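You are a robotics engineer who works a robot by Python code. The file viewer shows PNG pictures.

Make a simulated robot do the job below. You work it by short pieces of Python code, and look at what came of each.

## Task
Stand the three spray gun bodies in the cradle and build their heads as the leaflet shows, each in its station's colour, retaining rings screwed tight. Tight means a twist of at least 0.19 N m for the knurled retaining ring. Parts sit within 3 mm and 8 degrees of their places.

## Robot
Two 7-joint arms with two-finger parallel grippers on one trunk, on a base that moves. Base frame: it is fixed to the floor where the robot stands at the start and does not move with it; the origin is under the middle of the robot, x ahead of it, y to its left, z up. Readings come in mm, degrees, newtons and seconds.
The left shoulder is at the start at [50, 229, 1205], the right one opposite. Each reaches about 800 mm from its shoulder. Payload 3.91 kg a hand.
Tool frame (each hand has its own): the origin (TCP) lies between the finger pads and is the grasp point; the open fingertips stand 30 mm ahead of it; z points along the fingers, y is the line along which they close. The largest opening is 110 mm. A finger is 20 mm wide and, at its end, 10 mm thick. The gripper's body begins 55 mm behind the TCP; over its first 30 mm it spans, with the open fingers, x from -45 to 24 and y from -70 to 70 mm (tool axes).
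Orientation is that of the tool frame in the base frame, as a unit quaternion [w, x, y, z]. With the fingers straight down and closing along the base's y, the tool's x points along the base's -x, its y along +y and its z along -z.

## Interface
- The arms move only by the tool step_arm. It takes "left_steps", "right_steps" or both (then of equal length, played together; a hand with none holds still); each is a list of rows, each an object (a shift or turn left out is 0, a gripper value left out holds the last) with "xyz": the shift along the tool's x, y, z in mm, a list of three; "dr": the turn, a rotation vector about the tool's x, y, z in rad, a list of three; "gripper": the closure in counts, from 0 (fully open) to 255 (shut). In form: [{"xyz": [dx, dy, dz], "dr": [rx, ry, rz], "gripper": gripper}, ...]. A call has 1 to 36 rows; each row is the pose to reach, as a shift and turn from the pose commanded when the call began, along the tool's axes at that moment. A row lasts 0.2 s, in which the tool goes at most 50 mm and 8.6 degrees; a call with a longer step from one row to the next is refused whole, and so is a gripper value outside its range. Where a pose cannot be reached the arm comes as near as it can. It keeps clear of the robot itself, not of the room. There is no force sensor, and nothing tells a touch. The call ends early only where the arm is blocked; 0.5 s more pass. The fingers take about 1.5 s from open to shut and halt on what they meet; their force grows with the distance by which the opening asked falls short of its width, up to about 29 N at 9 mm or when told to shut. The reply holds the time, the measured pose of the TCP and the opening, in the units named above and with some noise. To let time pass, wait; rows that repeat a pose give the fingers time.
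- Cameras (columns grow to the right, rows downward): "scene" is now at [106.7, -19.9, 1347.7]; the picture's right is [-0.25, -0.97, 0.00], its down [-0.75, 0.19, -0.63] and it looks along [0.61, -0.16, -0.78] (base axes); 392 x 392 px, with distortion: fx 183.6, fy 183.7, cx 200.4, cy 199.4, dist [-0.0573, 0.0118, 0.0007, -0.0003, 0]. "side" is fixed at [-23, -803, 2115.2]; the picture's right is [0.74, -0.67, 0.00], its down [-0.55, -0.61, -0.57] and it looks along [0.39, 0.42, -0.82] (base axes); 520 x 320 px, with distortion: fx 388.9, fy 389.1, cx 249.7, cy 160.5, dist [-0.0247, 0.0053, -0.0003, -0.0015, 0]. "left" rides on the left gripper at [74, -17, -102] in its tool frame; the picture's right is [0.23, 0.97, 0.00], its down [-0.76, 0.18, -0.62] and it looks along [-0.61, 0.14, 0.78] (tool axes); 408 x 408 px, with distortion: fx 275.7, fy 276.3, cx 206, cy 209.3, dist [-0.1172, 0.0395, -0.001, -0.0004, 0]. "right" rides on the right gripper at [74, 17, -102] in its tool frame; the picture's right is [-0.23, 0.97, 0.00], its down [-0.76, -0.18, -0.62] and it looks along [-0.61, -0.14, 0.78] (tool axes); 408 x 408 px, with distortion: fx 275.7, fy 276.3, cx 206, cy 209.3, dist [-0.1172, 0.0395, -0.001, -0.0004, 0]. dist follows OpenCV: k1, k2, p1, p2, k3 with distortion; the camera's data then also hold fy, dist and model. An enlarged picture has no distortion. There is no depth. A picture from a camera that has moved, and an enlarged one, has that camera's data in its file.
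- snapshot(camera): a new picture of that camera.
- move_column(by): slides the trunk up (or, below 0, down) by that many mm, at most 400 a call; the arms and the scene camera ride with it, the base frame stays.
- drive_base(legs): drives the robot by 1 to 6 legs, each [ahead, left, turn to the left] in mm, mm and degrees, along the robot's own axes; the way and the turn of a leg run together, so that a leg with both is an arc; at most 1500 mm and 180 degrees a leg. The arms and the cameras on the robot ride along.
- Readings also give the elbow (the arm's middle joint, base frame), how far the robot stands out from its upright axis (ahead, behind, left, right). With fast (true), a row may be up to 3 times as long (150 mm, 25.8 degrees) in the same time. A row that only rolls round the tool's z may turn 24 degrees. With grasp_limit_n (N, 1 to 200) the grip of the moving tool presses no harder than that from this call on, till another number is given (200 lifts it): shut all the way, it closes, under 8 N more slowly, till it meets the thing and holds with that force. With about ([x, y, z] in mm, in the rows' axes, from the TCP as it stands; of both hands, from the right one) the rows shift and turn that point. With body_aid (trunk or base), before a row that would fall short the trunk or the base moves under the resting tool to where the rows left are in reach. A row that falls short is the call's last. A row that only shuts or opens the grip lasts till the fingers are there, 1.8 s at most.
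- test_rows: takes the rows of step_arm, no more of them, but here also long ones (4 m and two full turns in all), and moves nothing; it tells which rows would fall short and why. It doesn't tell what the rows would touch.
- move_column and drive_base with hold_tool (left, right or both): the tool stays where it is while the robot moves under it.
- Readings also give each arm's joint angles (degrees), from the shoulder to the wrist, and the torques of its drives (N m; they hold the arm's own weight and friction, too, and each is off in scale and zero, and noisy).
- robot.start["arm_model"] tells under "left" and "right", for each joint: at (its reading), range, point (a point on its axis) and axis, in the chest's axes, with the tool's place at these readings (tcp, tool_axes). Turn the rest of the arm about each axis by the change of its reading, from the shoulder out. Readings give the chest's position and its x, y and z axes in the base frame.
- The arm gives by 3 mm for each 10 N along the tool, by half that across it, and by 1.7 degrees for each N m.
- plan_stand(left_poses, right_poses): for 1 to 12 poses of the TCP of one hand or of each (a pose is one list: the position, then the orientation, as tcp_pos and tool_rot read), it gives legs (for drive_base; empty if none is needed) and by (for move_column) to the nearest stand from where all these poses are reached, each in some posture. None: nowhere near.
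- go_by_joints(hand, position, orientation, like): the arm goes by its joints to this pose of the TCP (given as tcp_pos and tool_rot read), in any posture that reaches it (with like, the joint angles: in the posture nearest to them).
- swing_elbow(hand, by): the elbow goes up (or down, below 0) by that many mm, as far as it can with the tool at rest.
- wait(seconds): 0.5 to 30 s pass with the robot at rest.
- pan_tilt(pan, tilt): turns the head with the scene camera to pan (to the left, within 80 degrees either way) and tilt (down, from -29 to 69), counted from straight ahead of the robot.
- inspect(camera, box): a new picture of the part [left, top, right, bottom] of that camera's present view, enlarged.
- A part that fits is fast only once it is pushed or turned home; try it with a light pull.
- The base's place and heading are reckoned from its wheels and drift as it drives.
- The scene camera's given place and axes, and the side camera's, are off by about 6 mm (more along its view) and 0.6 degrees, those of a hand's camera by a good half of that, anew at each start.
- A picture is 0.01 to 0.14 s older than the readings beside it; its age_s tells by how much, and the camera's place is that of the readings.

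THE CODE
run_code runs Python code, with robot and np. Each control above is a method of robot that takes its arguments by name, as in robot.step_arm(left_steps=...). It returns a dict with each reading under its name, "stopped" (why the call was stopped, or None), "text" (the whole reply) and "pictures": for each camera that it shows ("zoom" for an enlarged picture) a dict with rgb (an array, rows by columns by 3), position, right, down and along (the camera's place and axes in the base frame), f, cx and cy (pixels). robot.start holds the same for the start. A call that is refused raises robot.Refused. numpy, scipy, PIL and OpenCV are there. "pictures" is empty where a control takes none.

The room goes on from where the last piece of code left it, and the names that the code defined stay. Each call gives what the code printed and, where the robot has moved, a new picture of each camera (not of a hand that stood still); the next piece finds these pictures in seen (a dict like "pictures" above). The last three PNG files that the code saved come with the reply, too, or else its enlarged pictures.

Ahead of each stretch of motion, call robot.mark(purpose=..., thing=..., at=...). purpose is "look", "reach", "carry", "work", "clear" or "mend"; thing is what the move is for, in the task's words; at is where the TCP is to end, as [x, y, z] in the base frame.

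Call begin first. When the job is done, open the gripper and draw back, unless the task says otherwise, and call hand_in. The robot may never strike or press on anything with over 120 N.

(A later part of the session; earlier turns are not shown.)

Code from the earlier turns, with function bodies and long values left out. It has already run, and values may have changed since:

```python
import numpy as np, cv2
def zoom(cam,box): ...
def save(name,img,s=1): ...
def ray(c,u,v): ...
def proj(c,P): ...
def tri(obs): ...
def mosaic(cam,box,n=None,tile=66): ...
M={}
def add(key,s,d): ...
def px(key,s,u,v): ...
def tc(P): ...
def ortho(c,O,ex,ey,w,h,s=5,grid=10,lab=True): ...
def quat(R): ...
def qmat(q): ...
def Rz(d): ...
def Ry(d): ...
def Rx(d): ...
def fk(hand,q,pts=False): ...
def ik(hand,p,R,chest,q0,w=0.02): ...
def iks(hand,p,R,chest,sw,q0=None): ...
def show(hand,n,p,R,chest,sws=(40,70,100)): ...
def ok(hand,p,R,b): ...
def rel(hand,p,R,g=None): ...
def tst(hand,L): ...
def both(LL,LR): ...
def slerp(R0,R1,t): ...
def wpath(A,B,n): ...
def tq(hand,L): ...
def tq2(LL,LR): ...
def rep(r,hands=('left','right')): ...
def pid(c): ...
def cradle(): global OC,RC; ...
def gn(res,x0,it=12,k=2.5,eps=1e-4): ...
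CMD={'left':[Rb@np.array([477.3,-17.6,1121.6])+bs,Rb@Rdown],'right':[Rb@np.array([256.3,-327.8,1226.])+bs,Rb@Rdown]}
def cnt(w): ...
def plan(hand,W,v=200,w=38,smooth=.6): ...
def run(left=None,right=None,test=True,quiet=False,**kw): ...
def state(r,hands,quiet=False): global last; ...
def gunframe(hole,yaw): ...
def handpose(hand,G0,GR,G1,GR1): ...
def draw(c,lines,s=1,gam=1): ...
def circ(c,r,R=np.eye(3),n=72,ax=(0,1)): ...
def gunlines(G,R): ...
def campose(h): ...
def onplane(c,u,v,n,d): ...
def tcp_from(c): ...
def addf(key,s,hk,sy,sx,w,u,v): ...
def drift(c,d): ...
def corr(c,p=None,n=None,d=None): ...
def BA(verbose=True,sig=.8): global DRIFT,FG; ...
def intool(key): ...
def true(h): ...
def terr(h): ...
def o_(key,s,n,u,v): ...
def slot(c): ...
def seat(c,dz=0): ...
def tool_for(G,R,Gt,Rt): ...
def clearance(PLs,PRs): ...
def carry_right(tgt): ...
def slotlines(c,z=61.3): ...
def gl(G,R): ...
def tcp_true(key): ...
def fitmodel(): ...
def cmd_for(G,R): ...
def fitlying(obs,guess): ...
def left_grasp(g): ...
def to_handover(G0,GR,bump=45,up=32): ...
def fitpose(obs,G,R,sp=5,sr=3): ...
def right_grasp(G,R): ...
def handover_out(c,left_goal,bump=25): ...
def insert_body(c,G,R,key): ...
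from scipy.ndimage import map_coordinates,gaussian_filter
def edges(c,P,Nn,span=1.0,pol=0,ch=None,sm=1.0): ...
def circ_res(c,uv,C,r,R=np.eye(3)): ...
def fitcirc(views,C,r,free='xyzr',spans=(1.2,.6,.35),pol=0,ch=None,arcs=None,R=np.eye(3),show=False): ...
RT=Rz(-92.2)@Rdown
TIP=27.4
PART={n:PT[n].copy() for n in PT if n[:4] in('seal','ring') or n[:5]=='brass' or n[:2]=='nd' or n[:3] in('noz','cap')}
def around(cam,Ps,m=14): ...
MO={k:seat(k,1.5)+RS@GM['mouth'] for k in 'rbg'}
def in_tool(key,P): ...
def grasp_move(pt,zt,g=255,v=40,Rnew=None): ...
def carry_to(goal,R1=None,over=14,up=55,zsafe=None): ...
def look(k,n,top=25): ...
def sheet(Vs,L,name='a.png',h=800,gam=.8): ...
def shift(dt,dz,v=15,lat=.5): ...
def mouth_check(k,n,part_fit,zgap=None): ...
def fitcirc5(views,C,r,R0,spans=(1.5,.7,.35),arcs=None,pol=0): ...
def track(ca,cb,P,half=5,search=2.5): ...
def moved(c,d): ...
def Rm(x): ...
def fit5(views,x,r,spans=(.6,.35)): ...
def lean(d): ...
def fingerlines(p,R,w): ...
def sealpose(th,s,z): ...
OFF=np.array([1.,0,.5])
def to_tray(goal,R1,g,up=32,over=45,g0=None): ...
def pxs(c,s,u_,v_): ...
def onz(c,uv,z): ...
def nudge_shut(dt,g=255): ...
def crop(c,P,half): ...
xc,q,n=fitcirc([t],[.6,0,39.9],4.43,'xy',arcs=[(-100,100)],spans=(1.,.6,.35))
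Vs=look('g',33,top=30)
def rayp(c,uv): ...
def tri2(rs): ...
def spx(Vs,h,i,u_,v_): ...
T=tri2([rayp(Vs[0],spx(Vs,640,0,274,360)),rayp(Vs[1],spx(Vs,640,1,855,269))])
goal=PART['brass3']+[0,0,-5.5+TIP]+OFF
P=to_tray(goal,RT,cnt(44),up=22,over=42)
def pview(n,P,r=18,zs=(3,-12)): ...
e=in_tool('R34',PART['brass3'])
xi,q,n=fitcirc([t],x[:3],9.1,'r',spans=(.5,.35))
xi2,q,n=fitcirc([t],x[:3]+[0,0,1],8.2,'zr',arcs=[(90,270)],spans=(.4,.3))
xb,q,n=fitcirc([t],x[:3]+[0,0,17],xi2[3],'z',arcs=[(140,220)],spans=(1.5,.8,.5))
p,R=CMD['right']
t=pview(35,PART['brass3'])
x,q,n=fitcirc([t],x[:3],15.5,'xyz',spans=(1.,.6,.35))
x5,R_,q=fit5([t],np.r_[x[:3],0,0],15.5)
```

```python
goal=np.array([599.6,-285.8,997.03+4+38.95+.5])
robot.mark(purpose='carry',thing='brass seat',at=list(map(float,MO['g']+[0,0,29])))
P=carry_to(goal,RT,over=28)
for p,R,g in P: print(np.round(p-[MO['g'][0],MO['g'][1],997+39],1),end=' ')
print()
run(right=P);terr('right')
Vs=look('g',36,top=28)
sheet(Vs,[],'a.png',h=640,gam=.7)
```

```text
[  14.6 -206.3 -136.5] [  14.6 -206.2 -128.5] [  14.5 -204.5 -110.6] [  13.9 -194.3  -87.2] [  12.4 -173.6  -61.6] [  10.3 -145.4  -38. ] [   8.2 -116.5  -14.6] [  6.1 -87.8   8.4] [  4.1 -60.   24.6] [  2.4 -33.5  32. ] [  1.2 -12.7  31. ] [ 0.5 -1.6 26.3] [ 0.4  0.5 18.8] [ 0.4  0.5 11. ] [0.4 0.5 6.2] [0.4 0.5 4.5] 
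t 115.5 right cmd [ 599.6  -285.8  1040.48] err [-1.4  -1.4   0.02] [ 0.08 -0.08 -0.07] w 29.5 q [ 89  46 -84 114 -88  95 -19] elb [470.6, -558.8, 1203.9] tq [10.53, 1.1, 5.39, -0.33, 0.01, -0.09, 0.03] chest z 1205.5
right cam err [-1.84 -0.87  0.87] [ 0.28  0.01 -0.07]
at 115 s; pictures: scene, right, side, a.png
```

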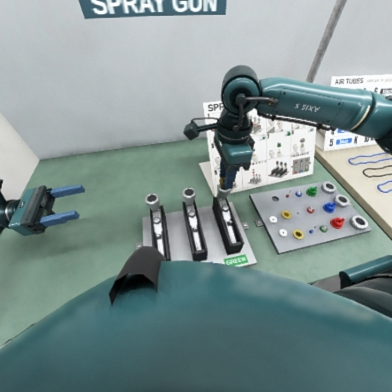

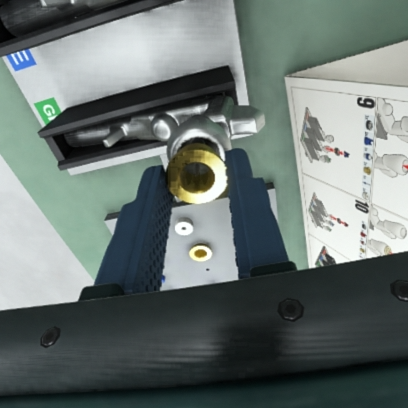

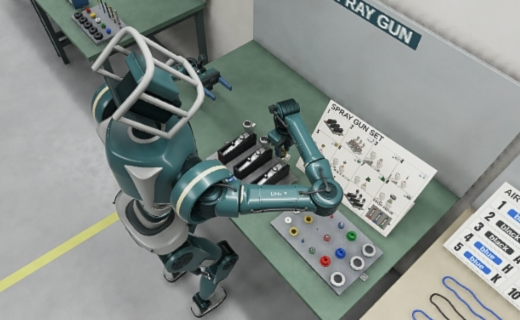

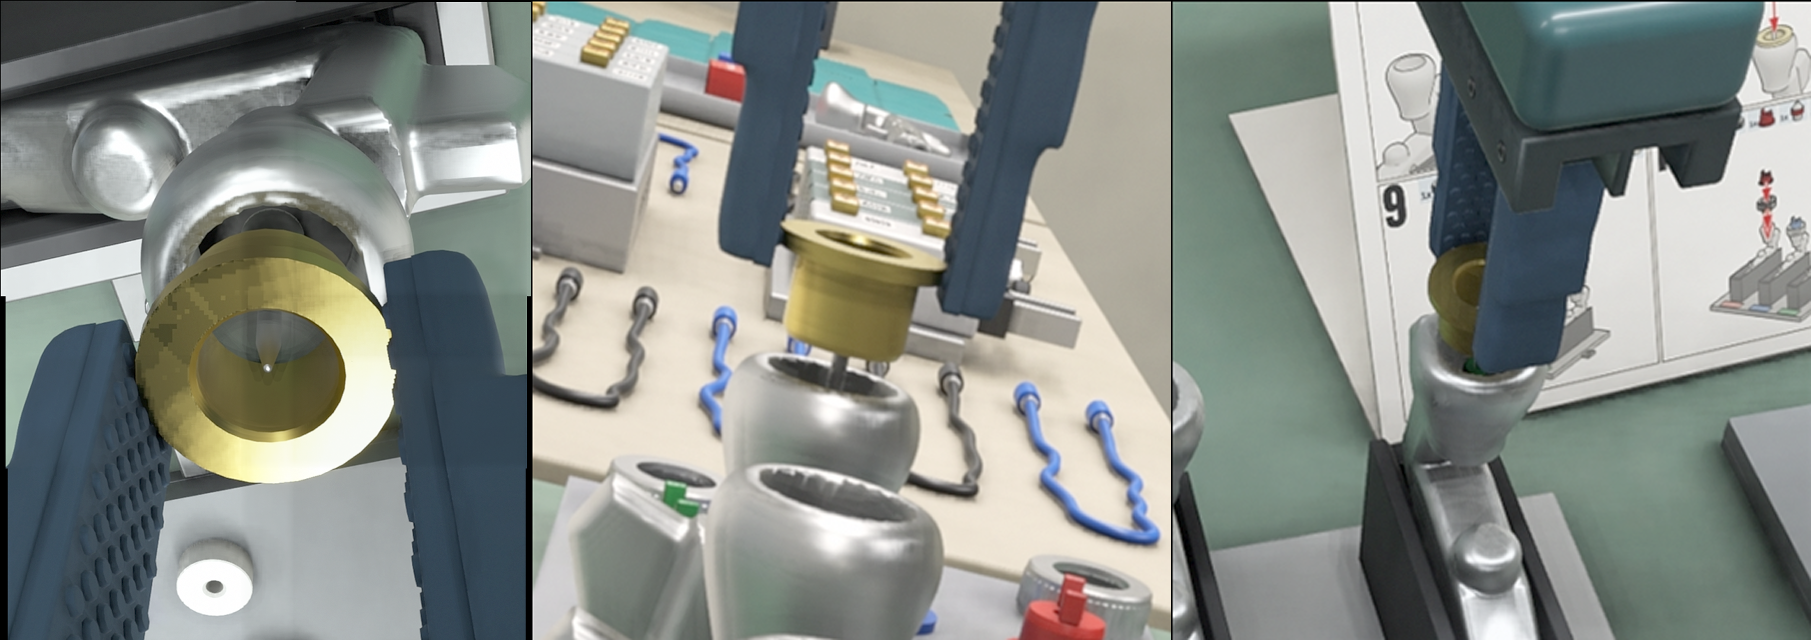

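```python
t=intool('R36');m=in_tool('R36',MO['g']);print('mouth in tool',m)
xf,q,n=fitcirc([t],[1,-.2,21.9],15.5,'xyz',spans=(1.,.6,.35));print('flange',xf,q,n)
x5,R_,q=fit5([t],np.r_[xf[:3],0,0],15.5);print(x5,q)
xb,q,n=fitcirc([t],xf[:3]+[0,0,16.2],11.5,'r',arcs=[(-45,45)],spans=(1.,.6,.35));print('barrel',xb,q,n)
for z in(42.5,43.5):
    xm,q,n=fitcirc([t],[1,0,z],12.3,'xy',arcs=[(-65,65)],spans=(1.2,.7,.4),pol=1);print('mouth',xm,q,n)
pt,Rt=tcp_true('R36');print(pt,CMD['right'][0])
cl=crop(Vs[1],MO['g']+[0,0,8],27);cc=crop(t,xf[:3]+[3,0,14],24)
pb=CMD['right'][0]-[1,0,.5]+RT@xf[:3]
LL=[circ(pb,15.5),circ(pb-[0,0,3],15.5),circ(pb-[0,0,16.2],11.5),circ(MO['g']+[.3,0,0],12.3)]
sheet([cc,cl],([],[]),'a.png',h=950,gam=.7)
sheet([cc,cl],([circ(xf[:3],15.5),circ(xb[:3],xb[3]),circ(xm[:3],12.3)],LL),'b.png',h=950,gam=.7)
```

```text
mouth in tool [ 0.2   1.45 44.32]
flange [ 1.14 -0.23 21.76 15.5 ] 0.3134724872063897 108
[ 1.18 -0.22 21.7  -0.06  0.05] 0.34510942432568353
barrel [ 1.14 -0.23 37.96 11.37] 0.4586937259996303 118
mouth [ 0.92  0.54 42.5  12.3 ] 1.1877149559115954 103
mouth [ 0.51  0.43 43.5  12.3 ] 1.03025927687704 108
[ 597.76 -286.67 1041.35] [ 599.6  -285.8  1040.48]
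at 115 s; pictures: a.png, b.png
```

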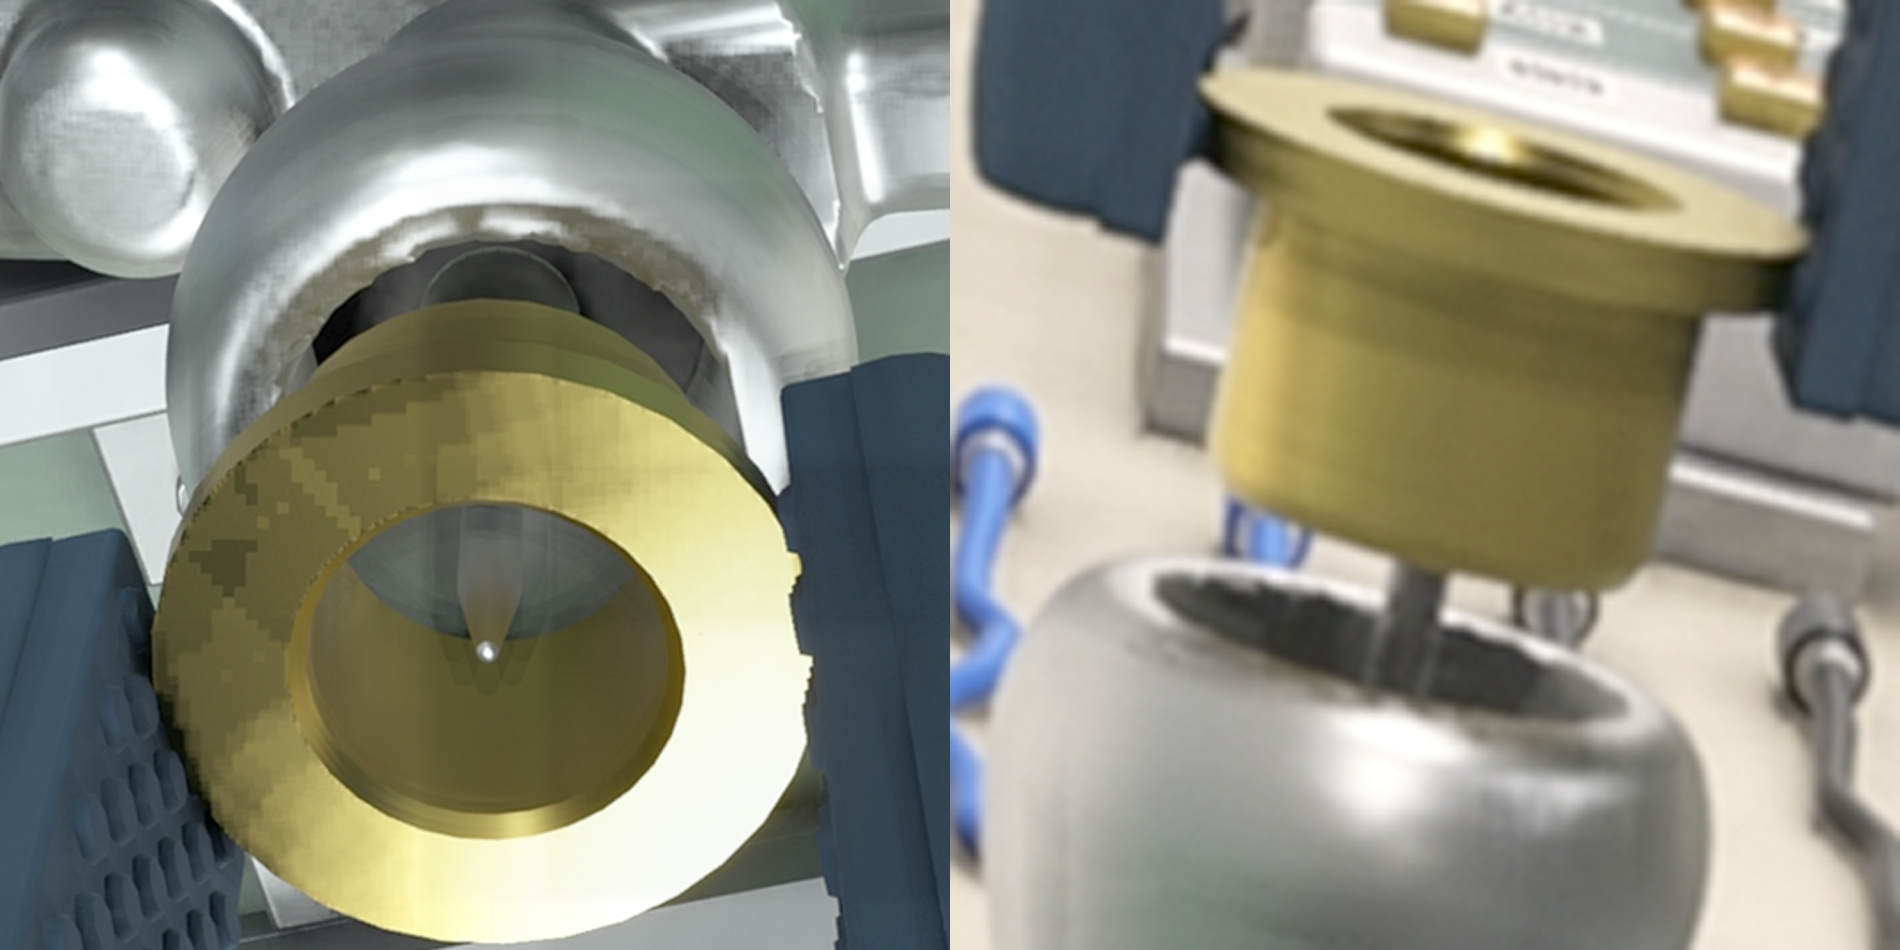

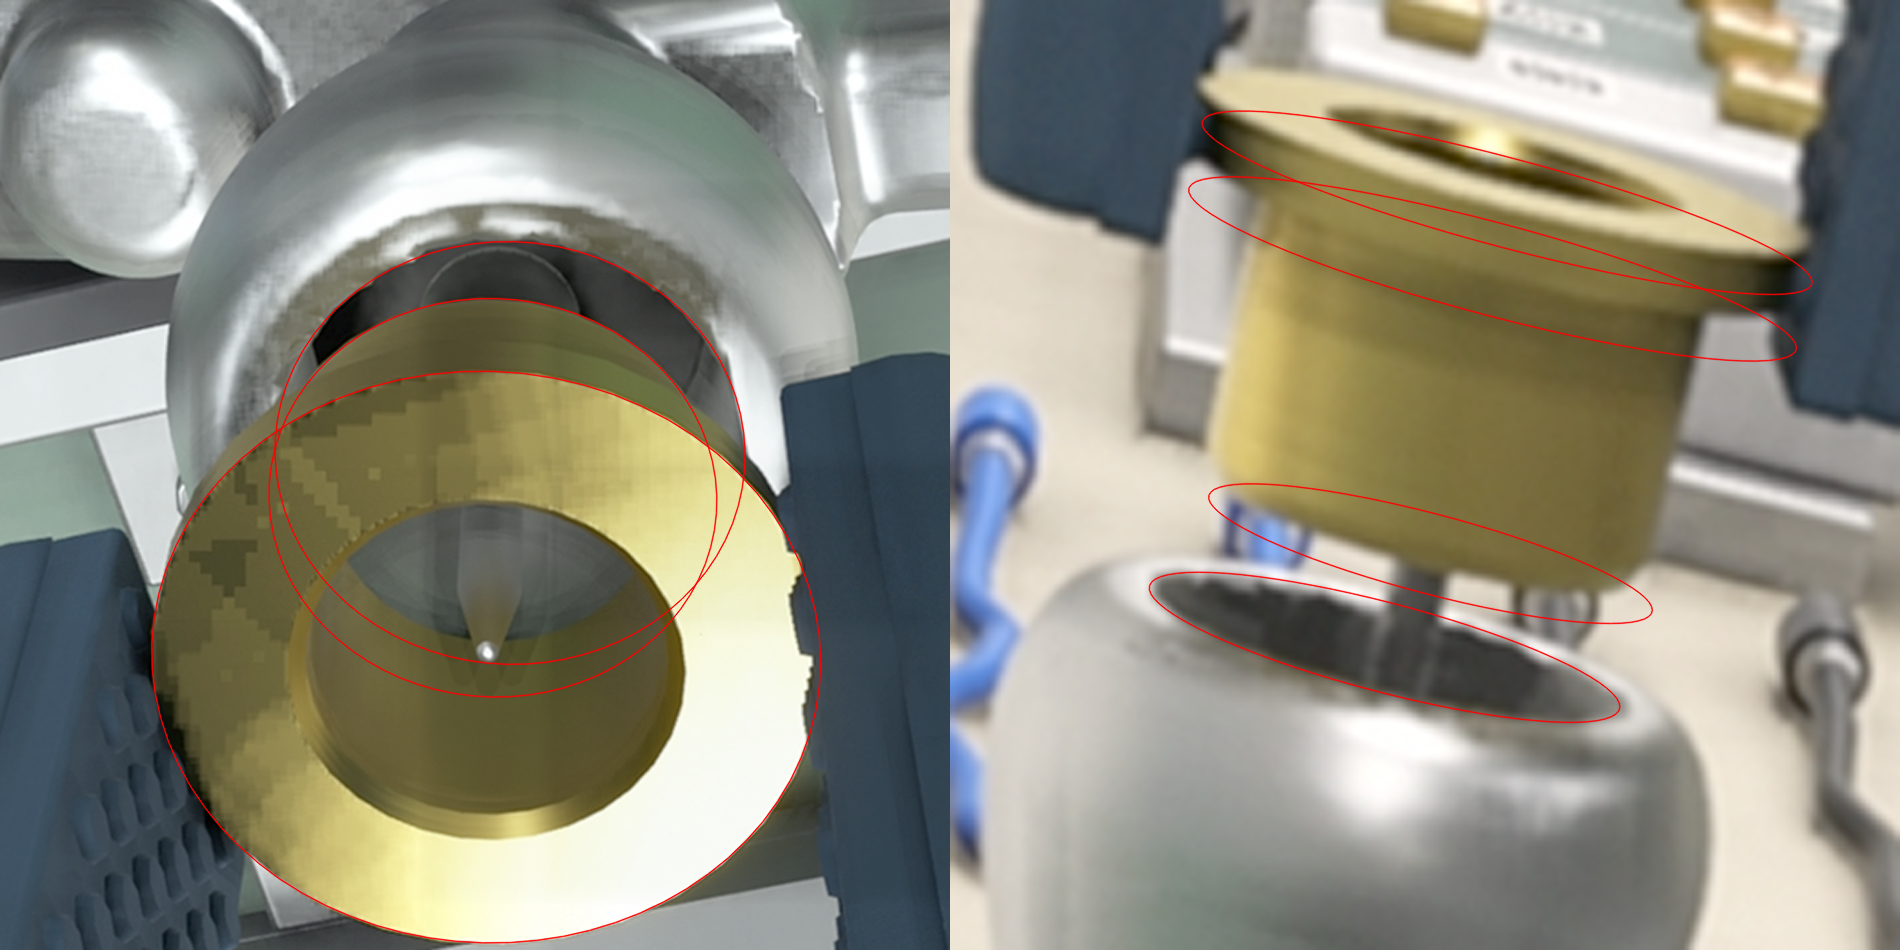

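```python
for k in sorted([k for k in M if k.startswith('L') and k[1:].isdigit()],key=lambda k:int(k[1:])):
    c=M[k]
    if c.get('cam')=='left' and int(k[1:])>18: print(k,np.round(c['position'],2),np.round(proj(corr(c),[MO['g']])[0]-[c['cx'],c['cy']],1),c['rgb'].shape)
```

```text
L20 [ 648.3  204.3 1082.4] [  30.9 -791.3] (440, 440, 3)
L21 [ 648.3  204.3 1082.4] [  31.1 -791.6] (440, 440, 3)
L22 [ 648.2  204.3 1082.3] [  30.6 -791.5] (438, 438, 3)
L23 [ 648.2  204.3 1082.3] [  30.6 -791.5] (438, 438, 3)
L24 [ 648.3  204.3 1082.4] [  31.1 -791.4] (440, 440, 3)
L25 [ 648.3  204.3 1082.4] [  31.1 -791.6] (440, 440, 3)
L26 [ 648.3  204.3 1082.4] [  31.1 -791.6] (440, 440, 3)
L27 [ 648.2  204.3 1082.6] [  30.5 -790.6] (439, 439, 3)
L28 [ 648.3  204.4 1082.4] [  31.3 -791.7] (440, 440, 3)
L31 [ 648.3  204.3 1082.5] [  30.8 -791. ] (441, 441, 3)
L32 [ 648.3  204.4 1082.4] [  31.  -791.4] (440, 440, 3)
L33 [ 648.3  204.3 1082.4] [  31.  -791.6] (440, 440, 3)
L36 [ 648.2  204.3 1082.4] [  30.7 -791.9] (440, 440, 3)
at 115 s; pictures: none, as the robot has not moved
```

```python
def fing_left(key,k,w,zguess,xg=None,show=False):
    """height and x of the right hand from the resting left camera: finger ends and outer faces"""
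    c=corr(M[key]);O=MO[k].copy();s=10
    a=np.arange(-45,45,1/s);b=np.arange(zguess-TIP+14,zguess-TIP-6,-1/s)
    ex=RT[:,1]
    # picture on the plane through the fingers' near faces
    P=O+RT[:,0]*9.5+a[None,:,None]*ex+b[:,None,None]*np.array([0,0,1.])
    uv=proj(c,P.reshape(-1,3)).reshape(len(b),len(a),2).astype(np.float32)
    im=cv2.remap(c['rgb'],uv[...,0],uv[...,1],cv2.INTER_CUBIC).astype(float)
    out=[]
    for sg in(-1,1):
        i0,i1=sorted([int((45+sg*(w/2+2.5))*s),int((45+sg*(w/2+6.5))*s)])
        pr=im[:,i0:i1,0].mean(1);pr=gaussian_filter(pr,1.5);j0=int(11*s);j1=int(17.5*s)
        lo=np.median(pr[j0-15:j0]);g_=np.gradient(pr)[j0:j1];j=j0+np.argmax(g_>.6*g_.max());j=j+np.argmax(np.gradient(pr)[j:j+6])
        out.append(b[j]+TIP)
    return out,im.clip(0,255).astype(np.uint8)
ims=[]
for key,w,zg in(('L36',29.5,44.5),('L33',16.3,34.5),('L32',1.8,34.5),('L31',1.8,61)):
    try:
        o,im=fing_left(key,'g',w,zg);print(key,np.round(o,2));ims.append(im)
    except Exception as e: print(key,e)
save('a.png',np.vstack(ims))
t33=intool('R33')
for z in(34,35):
    print(z,'full',fitcirc([t33],[1,0,z],12.3,'xyr',spans=(1.2,.7,.4),pol=1),'near',fitcirc([t33],[1,0,z],12.3,'xy',arcs=[(-65,65)],spans=(1.2,.7,.4),pol=1))
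x,_,_=fitcirc([t33],[1,0,34.7],12.3,'xyr',spans=(1.2,.7,.4),pol=1)
cc=crop(t33,x[:3],21)
sheet([cc,cc],([],[circ(x[:3],x[3])]),'b.png',h=950,gam=.7)
xc,q,n=fitcirc([t],[0,0,62.85],4.43,'xy',arcs=[(-80,80)],spans=(1.5,.7,.4));print('collar foot',xc,q,n)
```

```text
L36 [44.  44.1]
L33 [33.9 34. ]
L32 [34.1 34.2]
L31 [61.  60.6]
34 full (array([ 0.26,  1.27, 34.  , 12.82]), np.float64(2.0101702967937554), 61) near (array([ 0.95,  1.22, 34.  , 12.3 ]), np.float64(0.8150926867574118), 96)
35 full (array([-0.4 ,  0.97, 35.  , 13.04]), np.float64(1.9162718457386414), 61) near (array([ 0.5 ,  1.05, 35.  , 12.3 ]), np.float64(1.002557192737597), 96)
collar foot [ 0.63  0.41 62.85  4.43] 2.087135852940843 105
at 115 s; pictures: a.png, b.png
```

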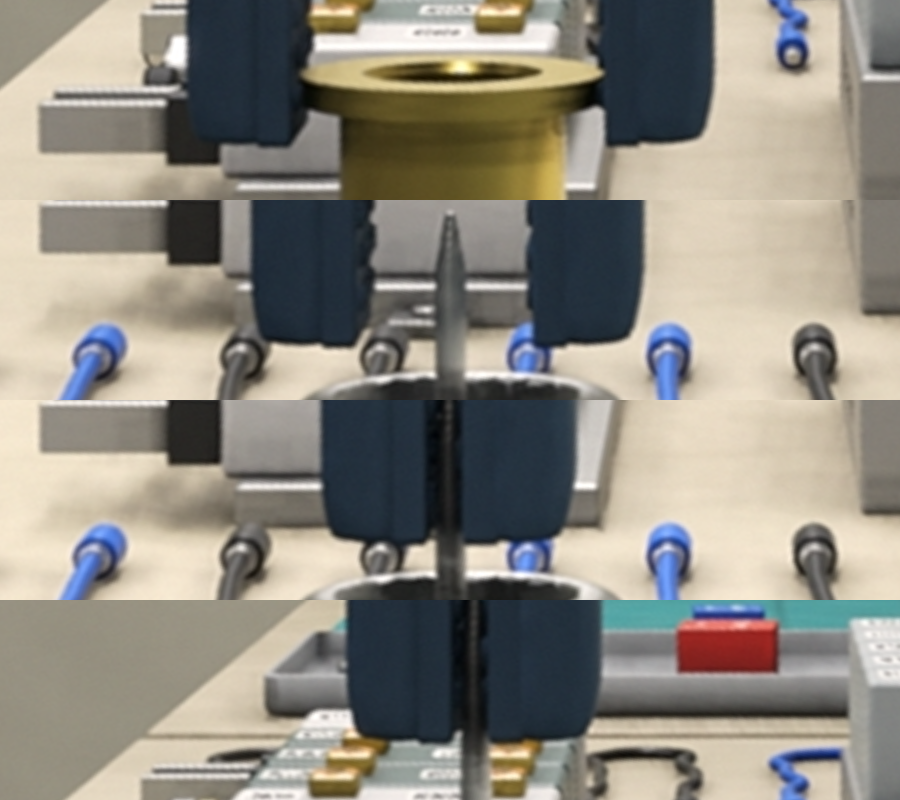

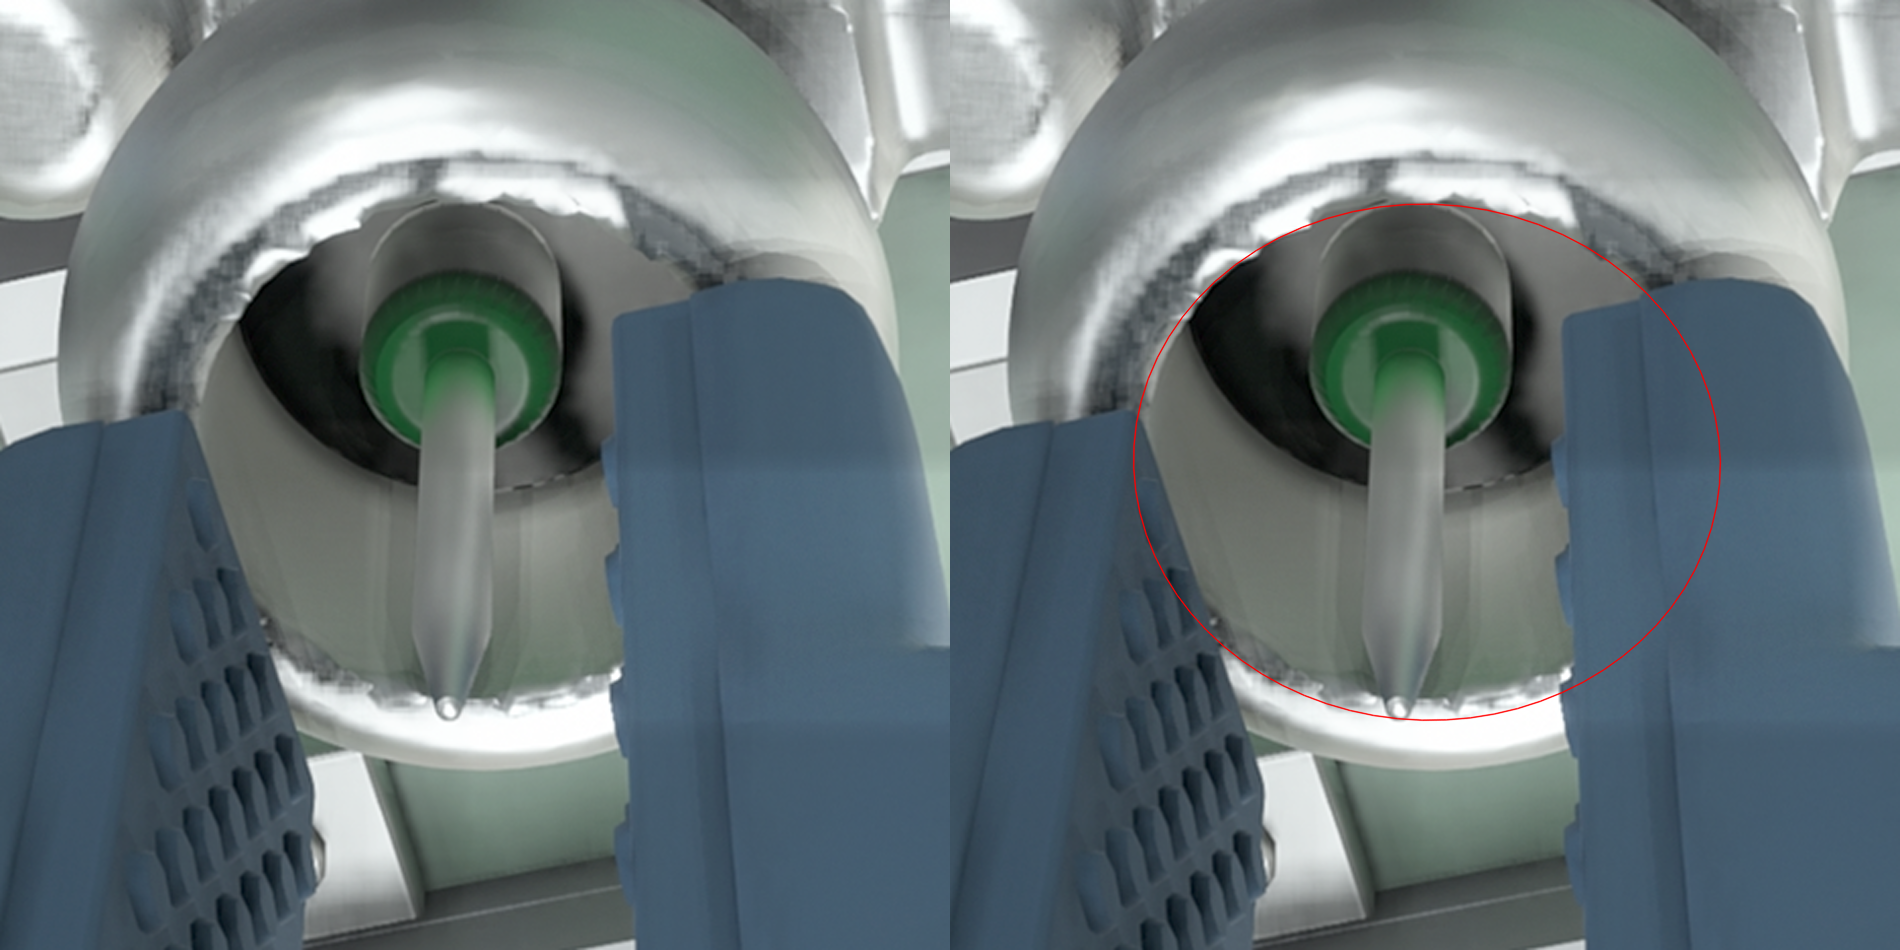

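```python
run(right=shift([-1.1,.55],4.2,v=20,lat=.5));terr('right')
Vs=look('g',37,top=28)
def gap(n,k,w,zg,part=None):
    o,im=fing_left('L%d'%n,k,w,zg);z=np.mean(o)+.15;t=intool('R%d'%n)
    xm,q,nn=fitcirc([t],[0,0,z],12.3,'xy',arcs=[(-65,65)],spans=(1.5,.8,.4),pol=1)
    print('hand above mouth',np.round(o,2),'mouth in tool',xm[:3],round(q,2),nn);return t,xm[:3]
t,m=gap(37,'g',29.5,40)
xf,q,n=fitcirc([t],[1,-.2,21.9],15.5,'xyz',spans=(1.,.6,.35));print('flange',xf,q,n)
def side(key,k,zs,s=20,a=24,dy=0):
    c=corr(M[key]);O=MO[k]+[0,dy,0];A=np.arange(-a,a,1/s);b=np.arange(zs[1],zs[0],-1/s)
    P=O+A[None,:,None]*np.array([1.,0,0])+b[:,None,None]*np.array([0,0,1.])
    uv=proj(c,P.reshape(-1,3)).reshape(len(b),len(A),2).astype(np.float32)
    im=cv2.remap((255*(c['rgb']/255.)**.7).astype(np.uint8),uv[...,0],uv[...,1],cv2.INTER_CUBIC)
    for x in range(-a,a+1,2): cv2.line(im,(int((x+a)*s),0),(int((x+a)*s),14 if x%10 else 30),(255,0,0),1)
    for z in range(int(zs[0]),int(zs[1])+1):
        cv2.line(im,(0,int((zs[1]-z)*s)),(10 if z%5 else 30,int((zs[1]-z)*s)),(255,0,0),1)
    return im
im=side('L37','g',(-18,24))
cc=crop(t,xf[:3]+[3,0,14],24)
d=draw(cc,[circ(m,12.3)],840/cc['rgb'].shape[0],.7)
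save('a.png',np.hstack([d[:840],im[:840]]))
```

```text
t 116.3 right cmd [ 600.11 -286.92 1036.28] err [-0.91  0.02 -0.78] [ 0.08 -0.08 -0.07] w 29.5 q [ 88  46 -84 114 -89  95 -20] elb [471.5, -556.4, 1201.6] tq [10.57, 1.53, 5.52, -0.43, 0.01, -0.08, 0.0] chest z 1205.5
right cam err [-1.51  0.05 -1.33] [0.13 0.07 0.04]
hand above mouth [38.7 38.7] mouth in tool [ 0.68  0.05 38.85] 1.65 90
flange [ 1.12 -0.21 21.77 15.5 ] 0.3239554879365961 111
at 116 s; pictures: scene, right, side, a.png
```

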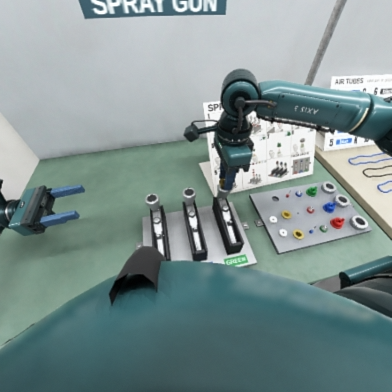

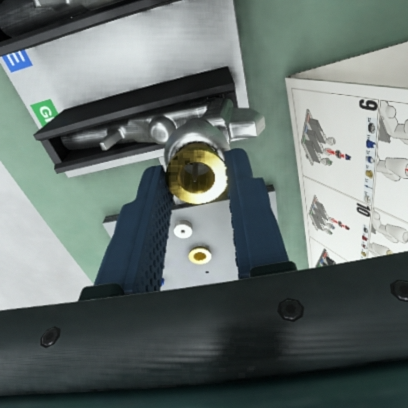

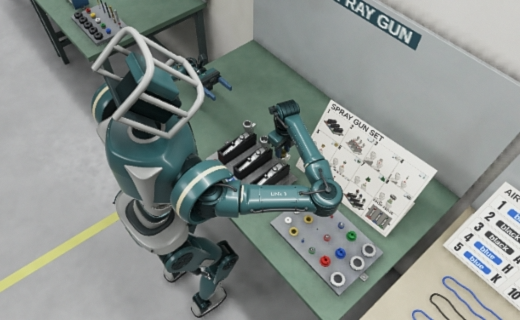

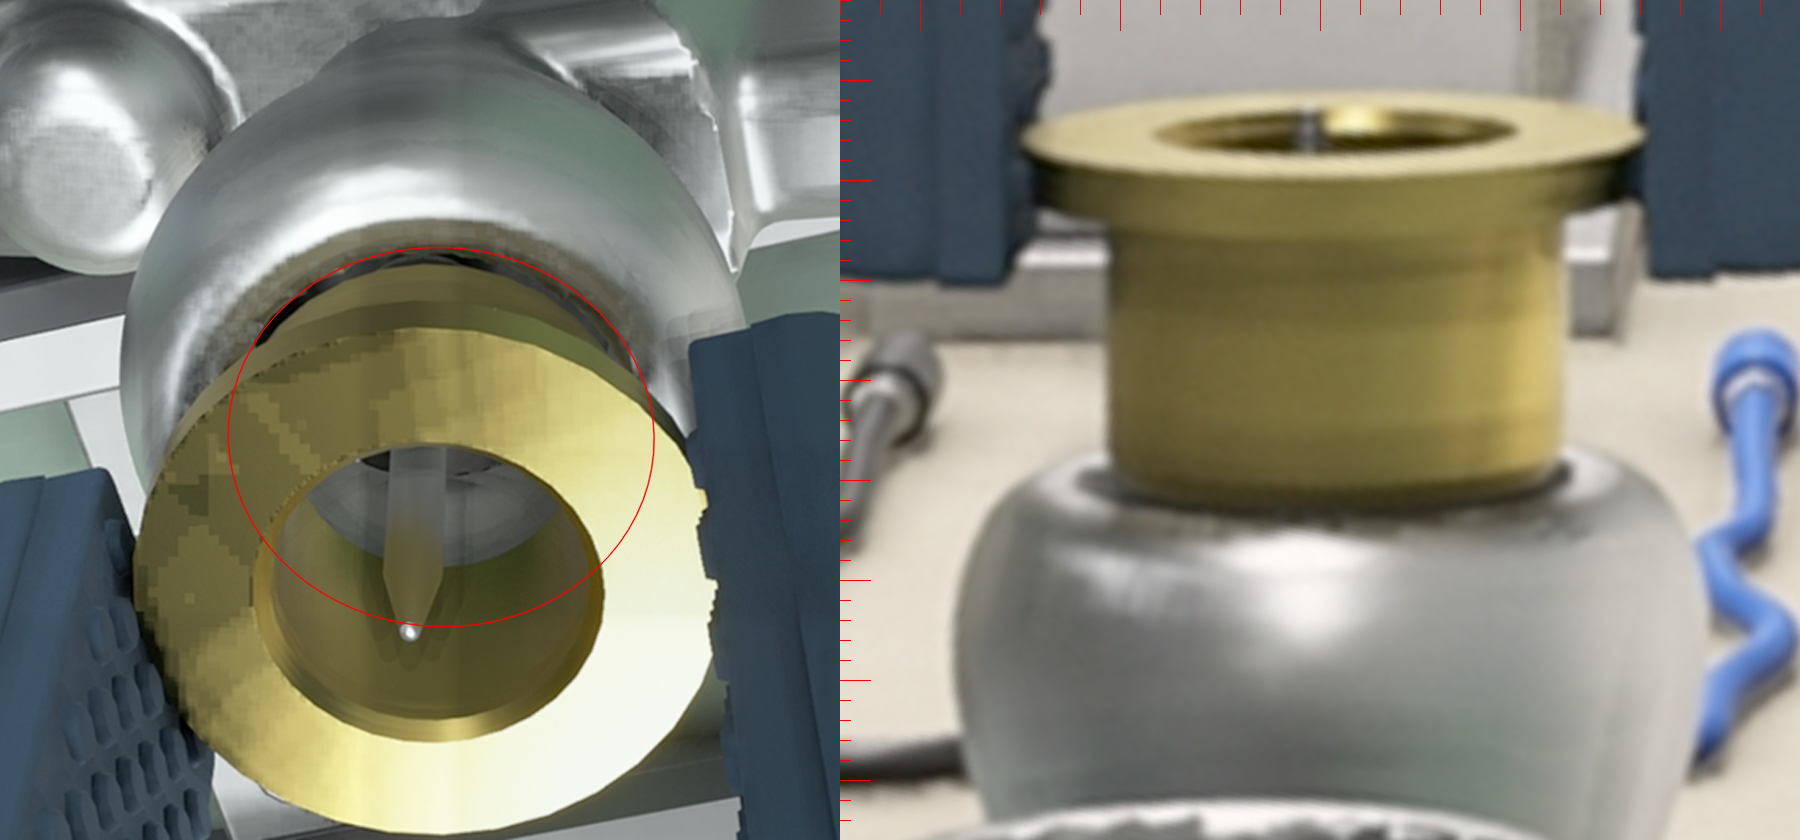

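```python
run(right=shift([-.45,-.15],3.2,v=10,lat=.12));terr('right')
Vs=look('g',38,top=28)
t,m=gap(38,'g',29.5,36)
xf,q,n=fitcirc([t],[1,-.2,21.9],15.5,'xyz',spans=(1.,.6,.35));print('flange',xf,q,n)
def both(n,k,t,m,lines=[],zs=(-18,24),ctr=(3,0,14),half=24):
    im=side('L%d'%n,k,zs);cc=crop(t,np.array(m)+[0,0,-4],half);h=im.shape[0]
    d=draw(cc,lines,h/cc['rgb'].shape[0],.7);hh=min(h,d.shape[0]);save('a.png',np.hstack([d[:hh],im[:hh]]))
both(38,'g',t,m)
```

```text
t 117.4 right cmd [ 599.94 -287.36 1033.08] err [-0.24 -1.24 -0.28] [ 0.08 -0.08 -0.07] w 29.5 q [ 88  46 -84 115 -89  94 -20] elb [469.1, -559.0, 1199.8] tq [10.47, 1.34, 5.48, -0.13, -0.02, -0.1, 0.04] chest z 1205.5
right cam err [-1.32 -0.52  0.72] [ 0.07 -0.04  0.05]
hand above mouth [36.1 36.2] mouth in tool [ 1.38  0.27 36.3 ] 1.23 95
flange [ 1.12 -0.22 21.76 15.5 ] 0.31705125523324273 111
at 117 s; pictures: scene, side, a.png
```

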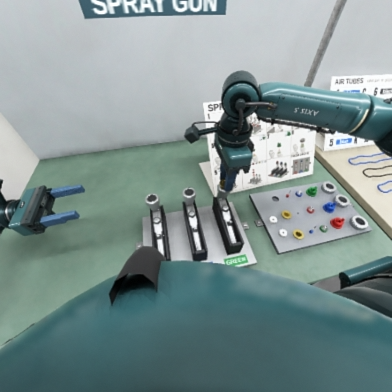

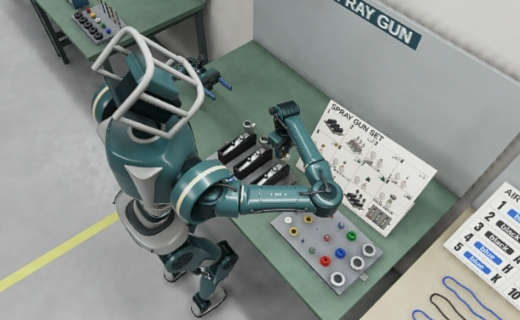

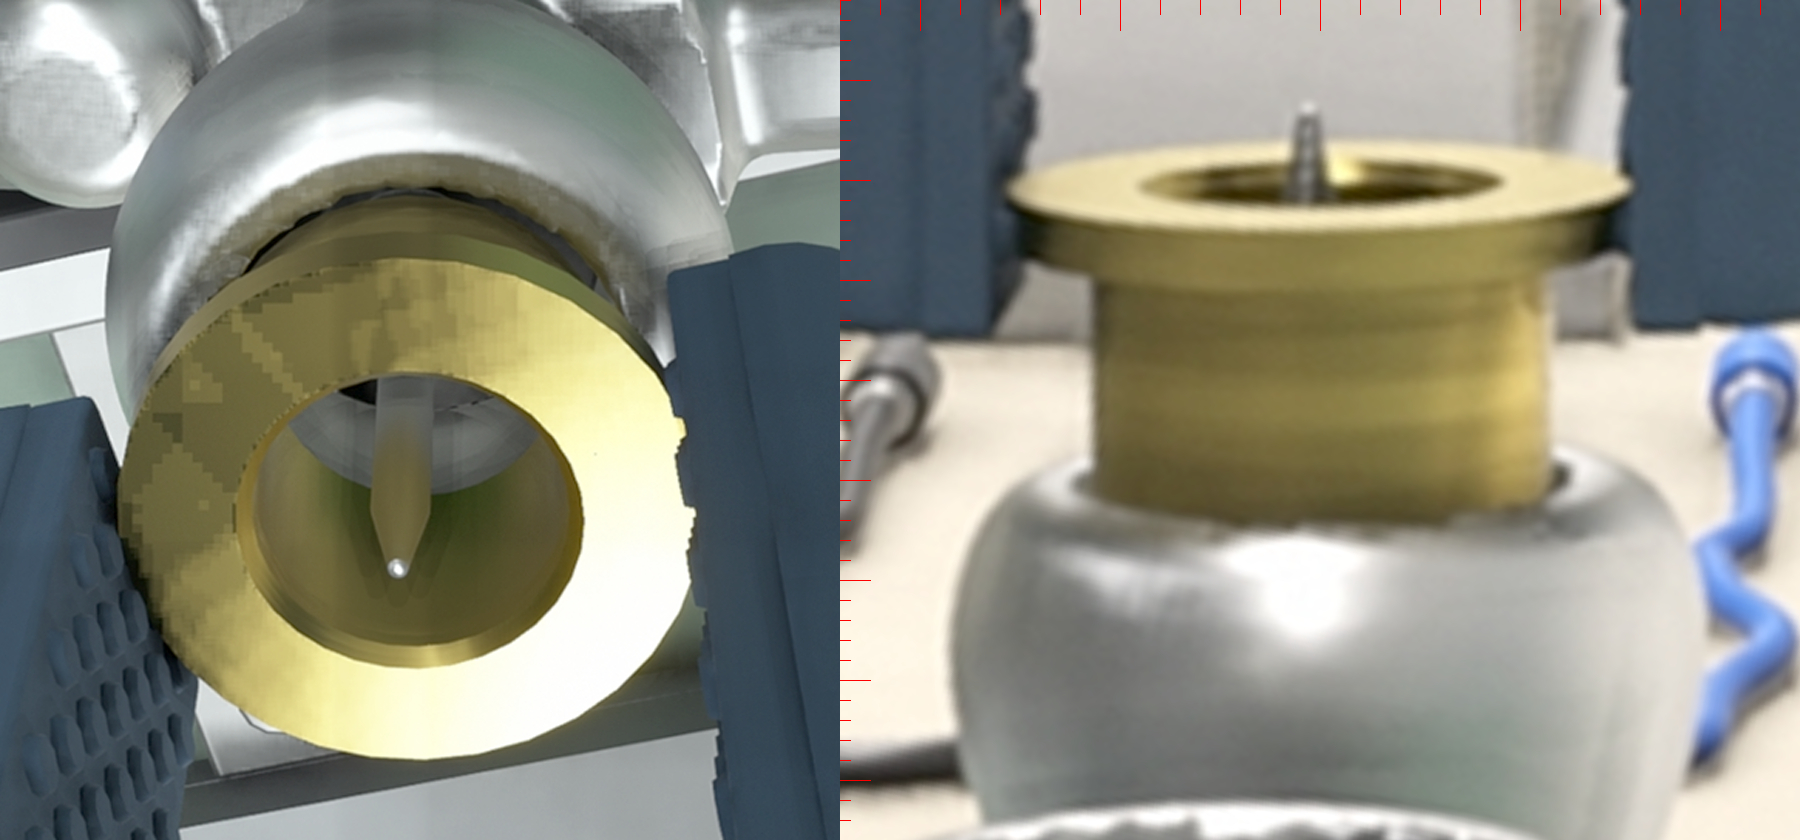

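```python
run(right=shift([.1,.25],8.2,v=22,lat=.3));e,_=terr('right')
Vs=look('g',39,top=28)
t,m=gap(39,'g',29.5,28.5)
both(39,'g',t,m)
```

```text
t 118.5 right cmd [ 600.19 -287.27 1024.88] err [-1.19 -0.03  0.82] [ 0.08 -0.08 -0.07] w 29.5 q [ 87  46 -85 115 -90  94 -20] elb [468.8, -559.8, 1198.0] tq [10.84, 1.61, 5.26, 0.1, 0.02, -0.06, 0.07] chest z 1205.5
right cam err [-2.03 -0.1   0.34] [ 0.23  0.05 -0.02]
hand above mouth [28.1 28.2] mouth in tool [ 0.13  1.14 28.3 ] 0.92 25
at 119 s; pictures: scene, right, side, a.png
```

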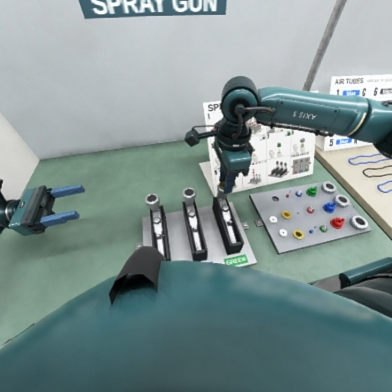

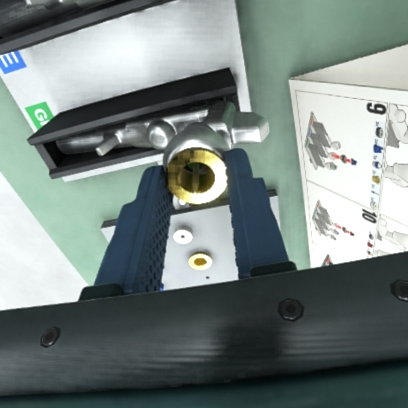

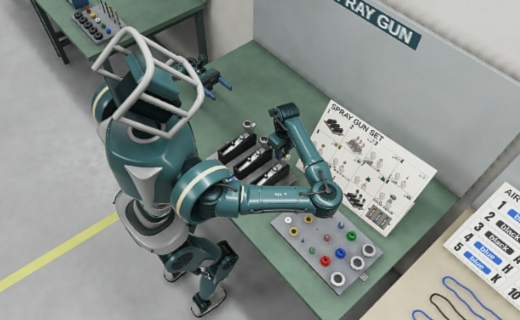

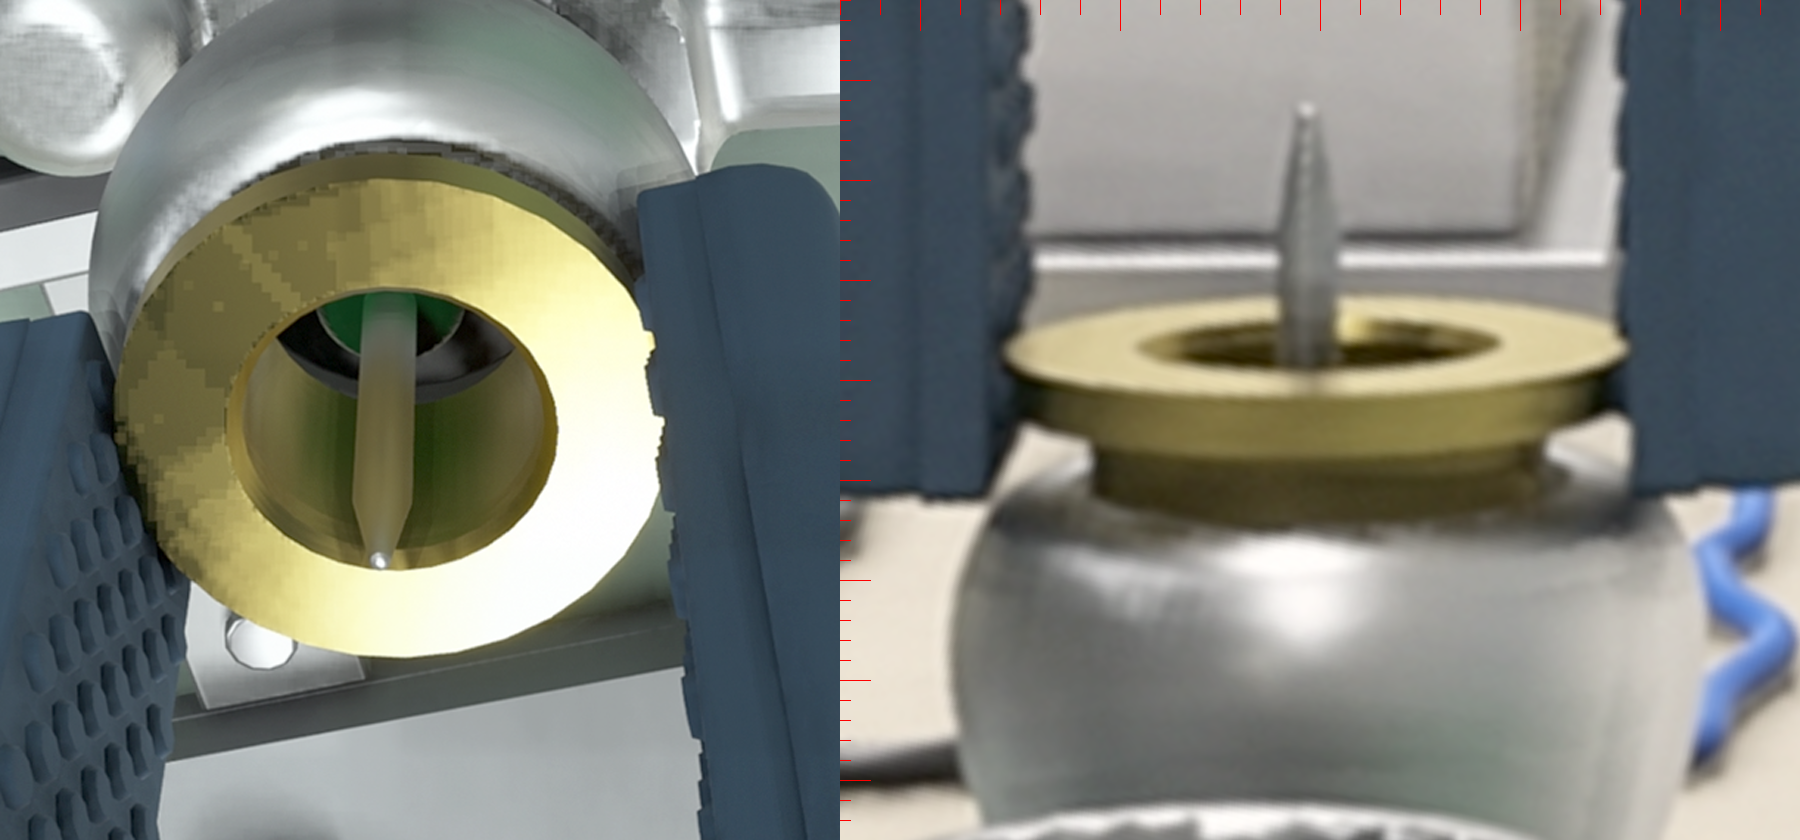

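```python
p,R=CMD['right']
robot.mark(purpose='clear',thing='brass seat',at=list(map(float,p+[0,0,28])))
run(right=[(p,R,cnt(40))])
Vs=look('g',40,top=28)
t,m=gap(40,'g',40,28.5)
xf,q,n=fitcirc([t],[1,0,25],15.5,'xyz',spans=(1.5,.8,.35));print('flange',xf,q,n)
x5,R_,q=fit5([t],np.r_[xf[:3],0,0],15.5);print(x5,q)
both(40,'g',t,m,[circ(xf[:3],15.5)])
BR={'g':p+R@np.r_[xf[:2],0]};print(BR)
```

```text
t 119.1 right cmd [ 600.19 -287.27 1024.88] err [-1.19 -0.13  0.72] [ 0.08 -0.08 -0.07] w 39.9 q [ 87  46 -85 115 -90  94 -20] elb [468.8, -559.8, 1198.0] tq [10.73, 1.08, 5.53, -0.21, 0.08, -0.02, 0.05] chest z 1205.5
hand above mouth [28.3 28.4] mouth in tool [ 0.05 -1.3  28.5 ] 2.31 28
flange [ 1.11 -0.2  25.47 15.5 ] 0.1787070519451289 119
[ 1.06 -0.22 25.58 -0.03 -0.23] 0.1872985045388029
{'g': array([ 600.03, -286.16, 1024.88])}
at 119 s; pictures: scene, right, side, a.png
```

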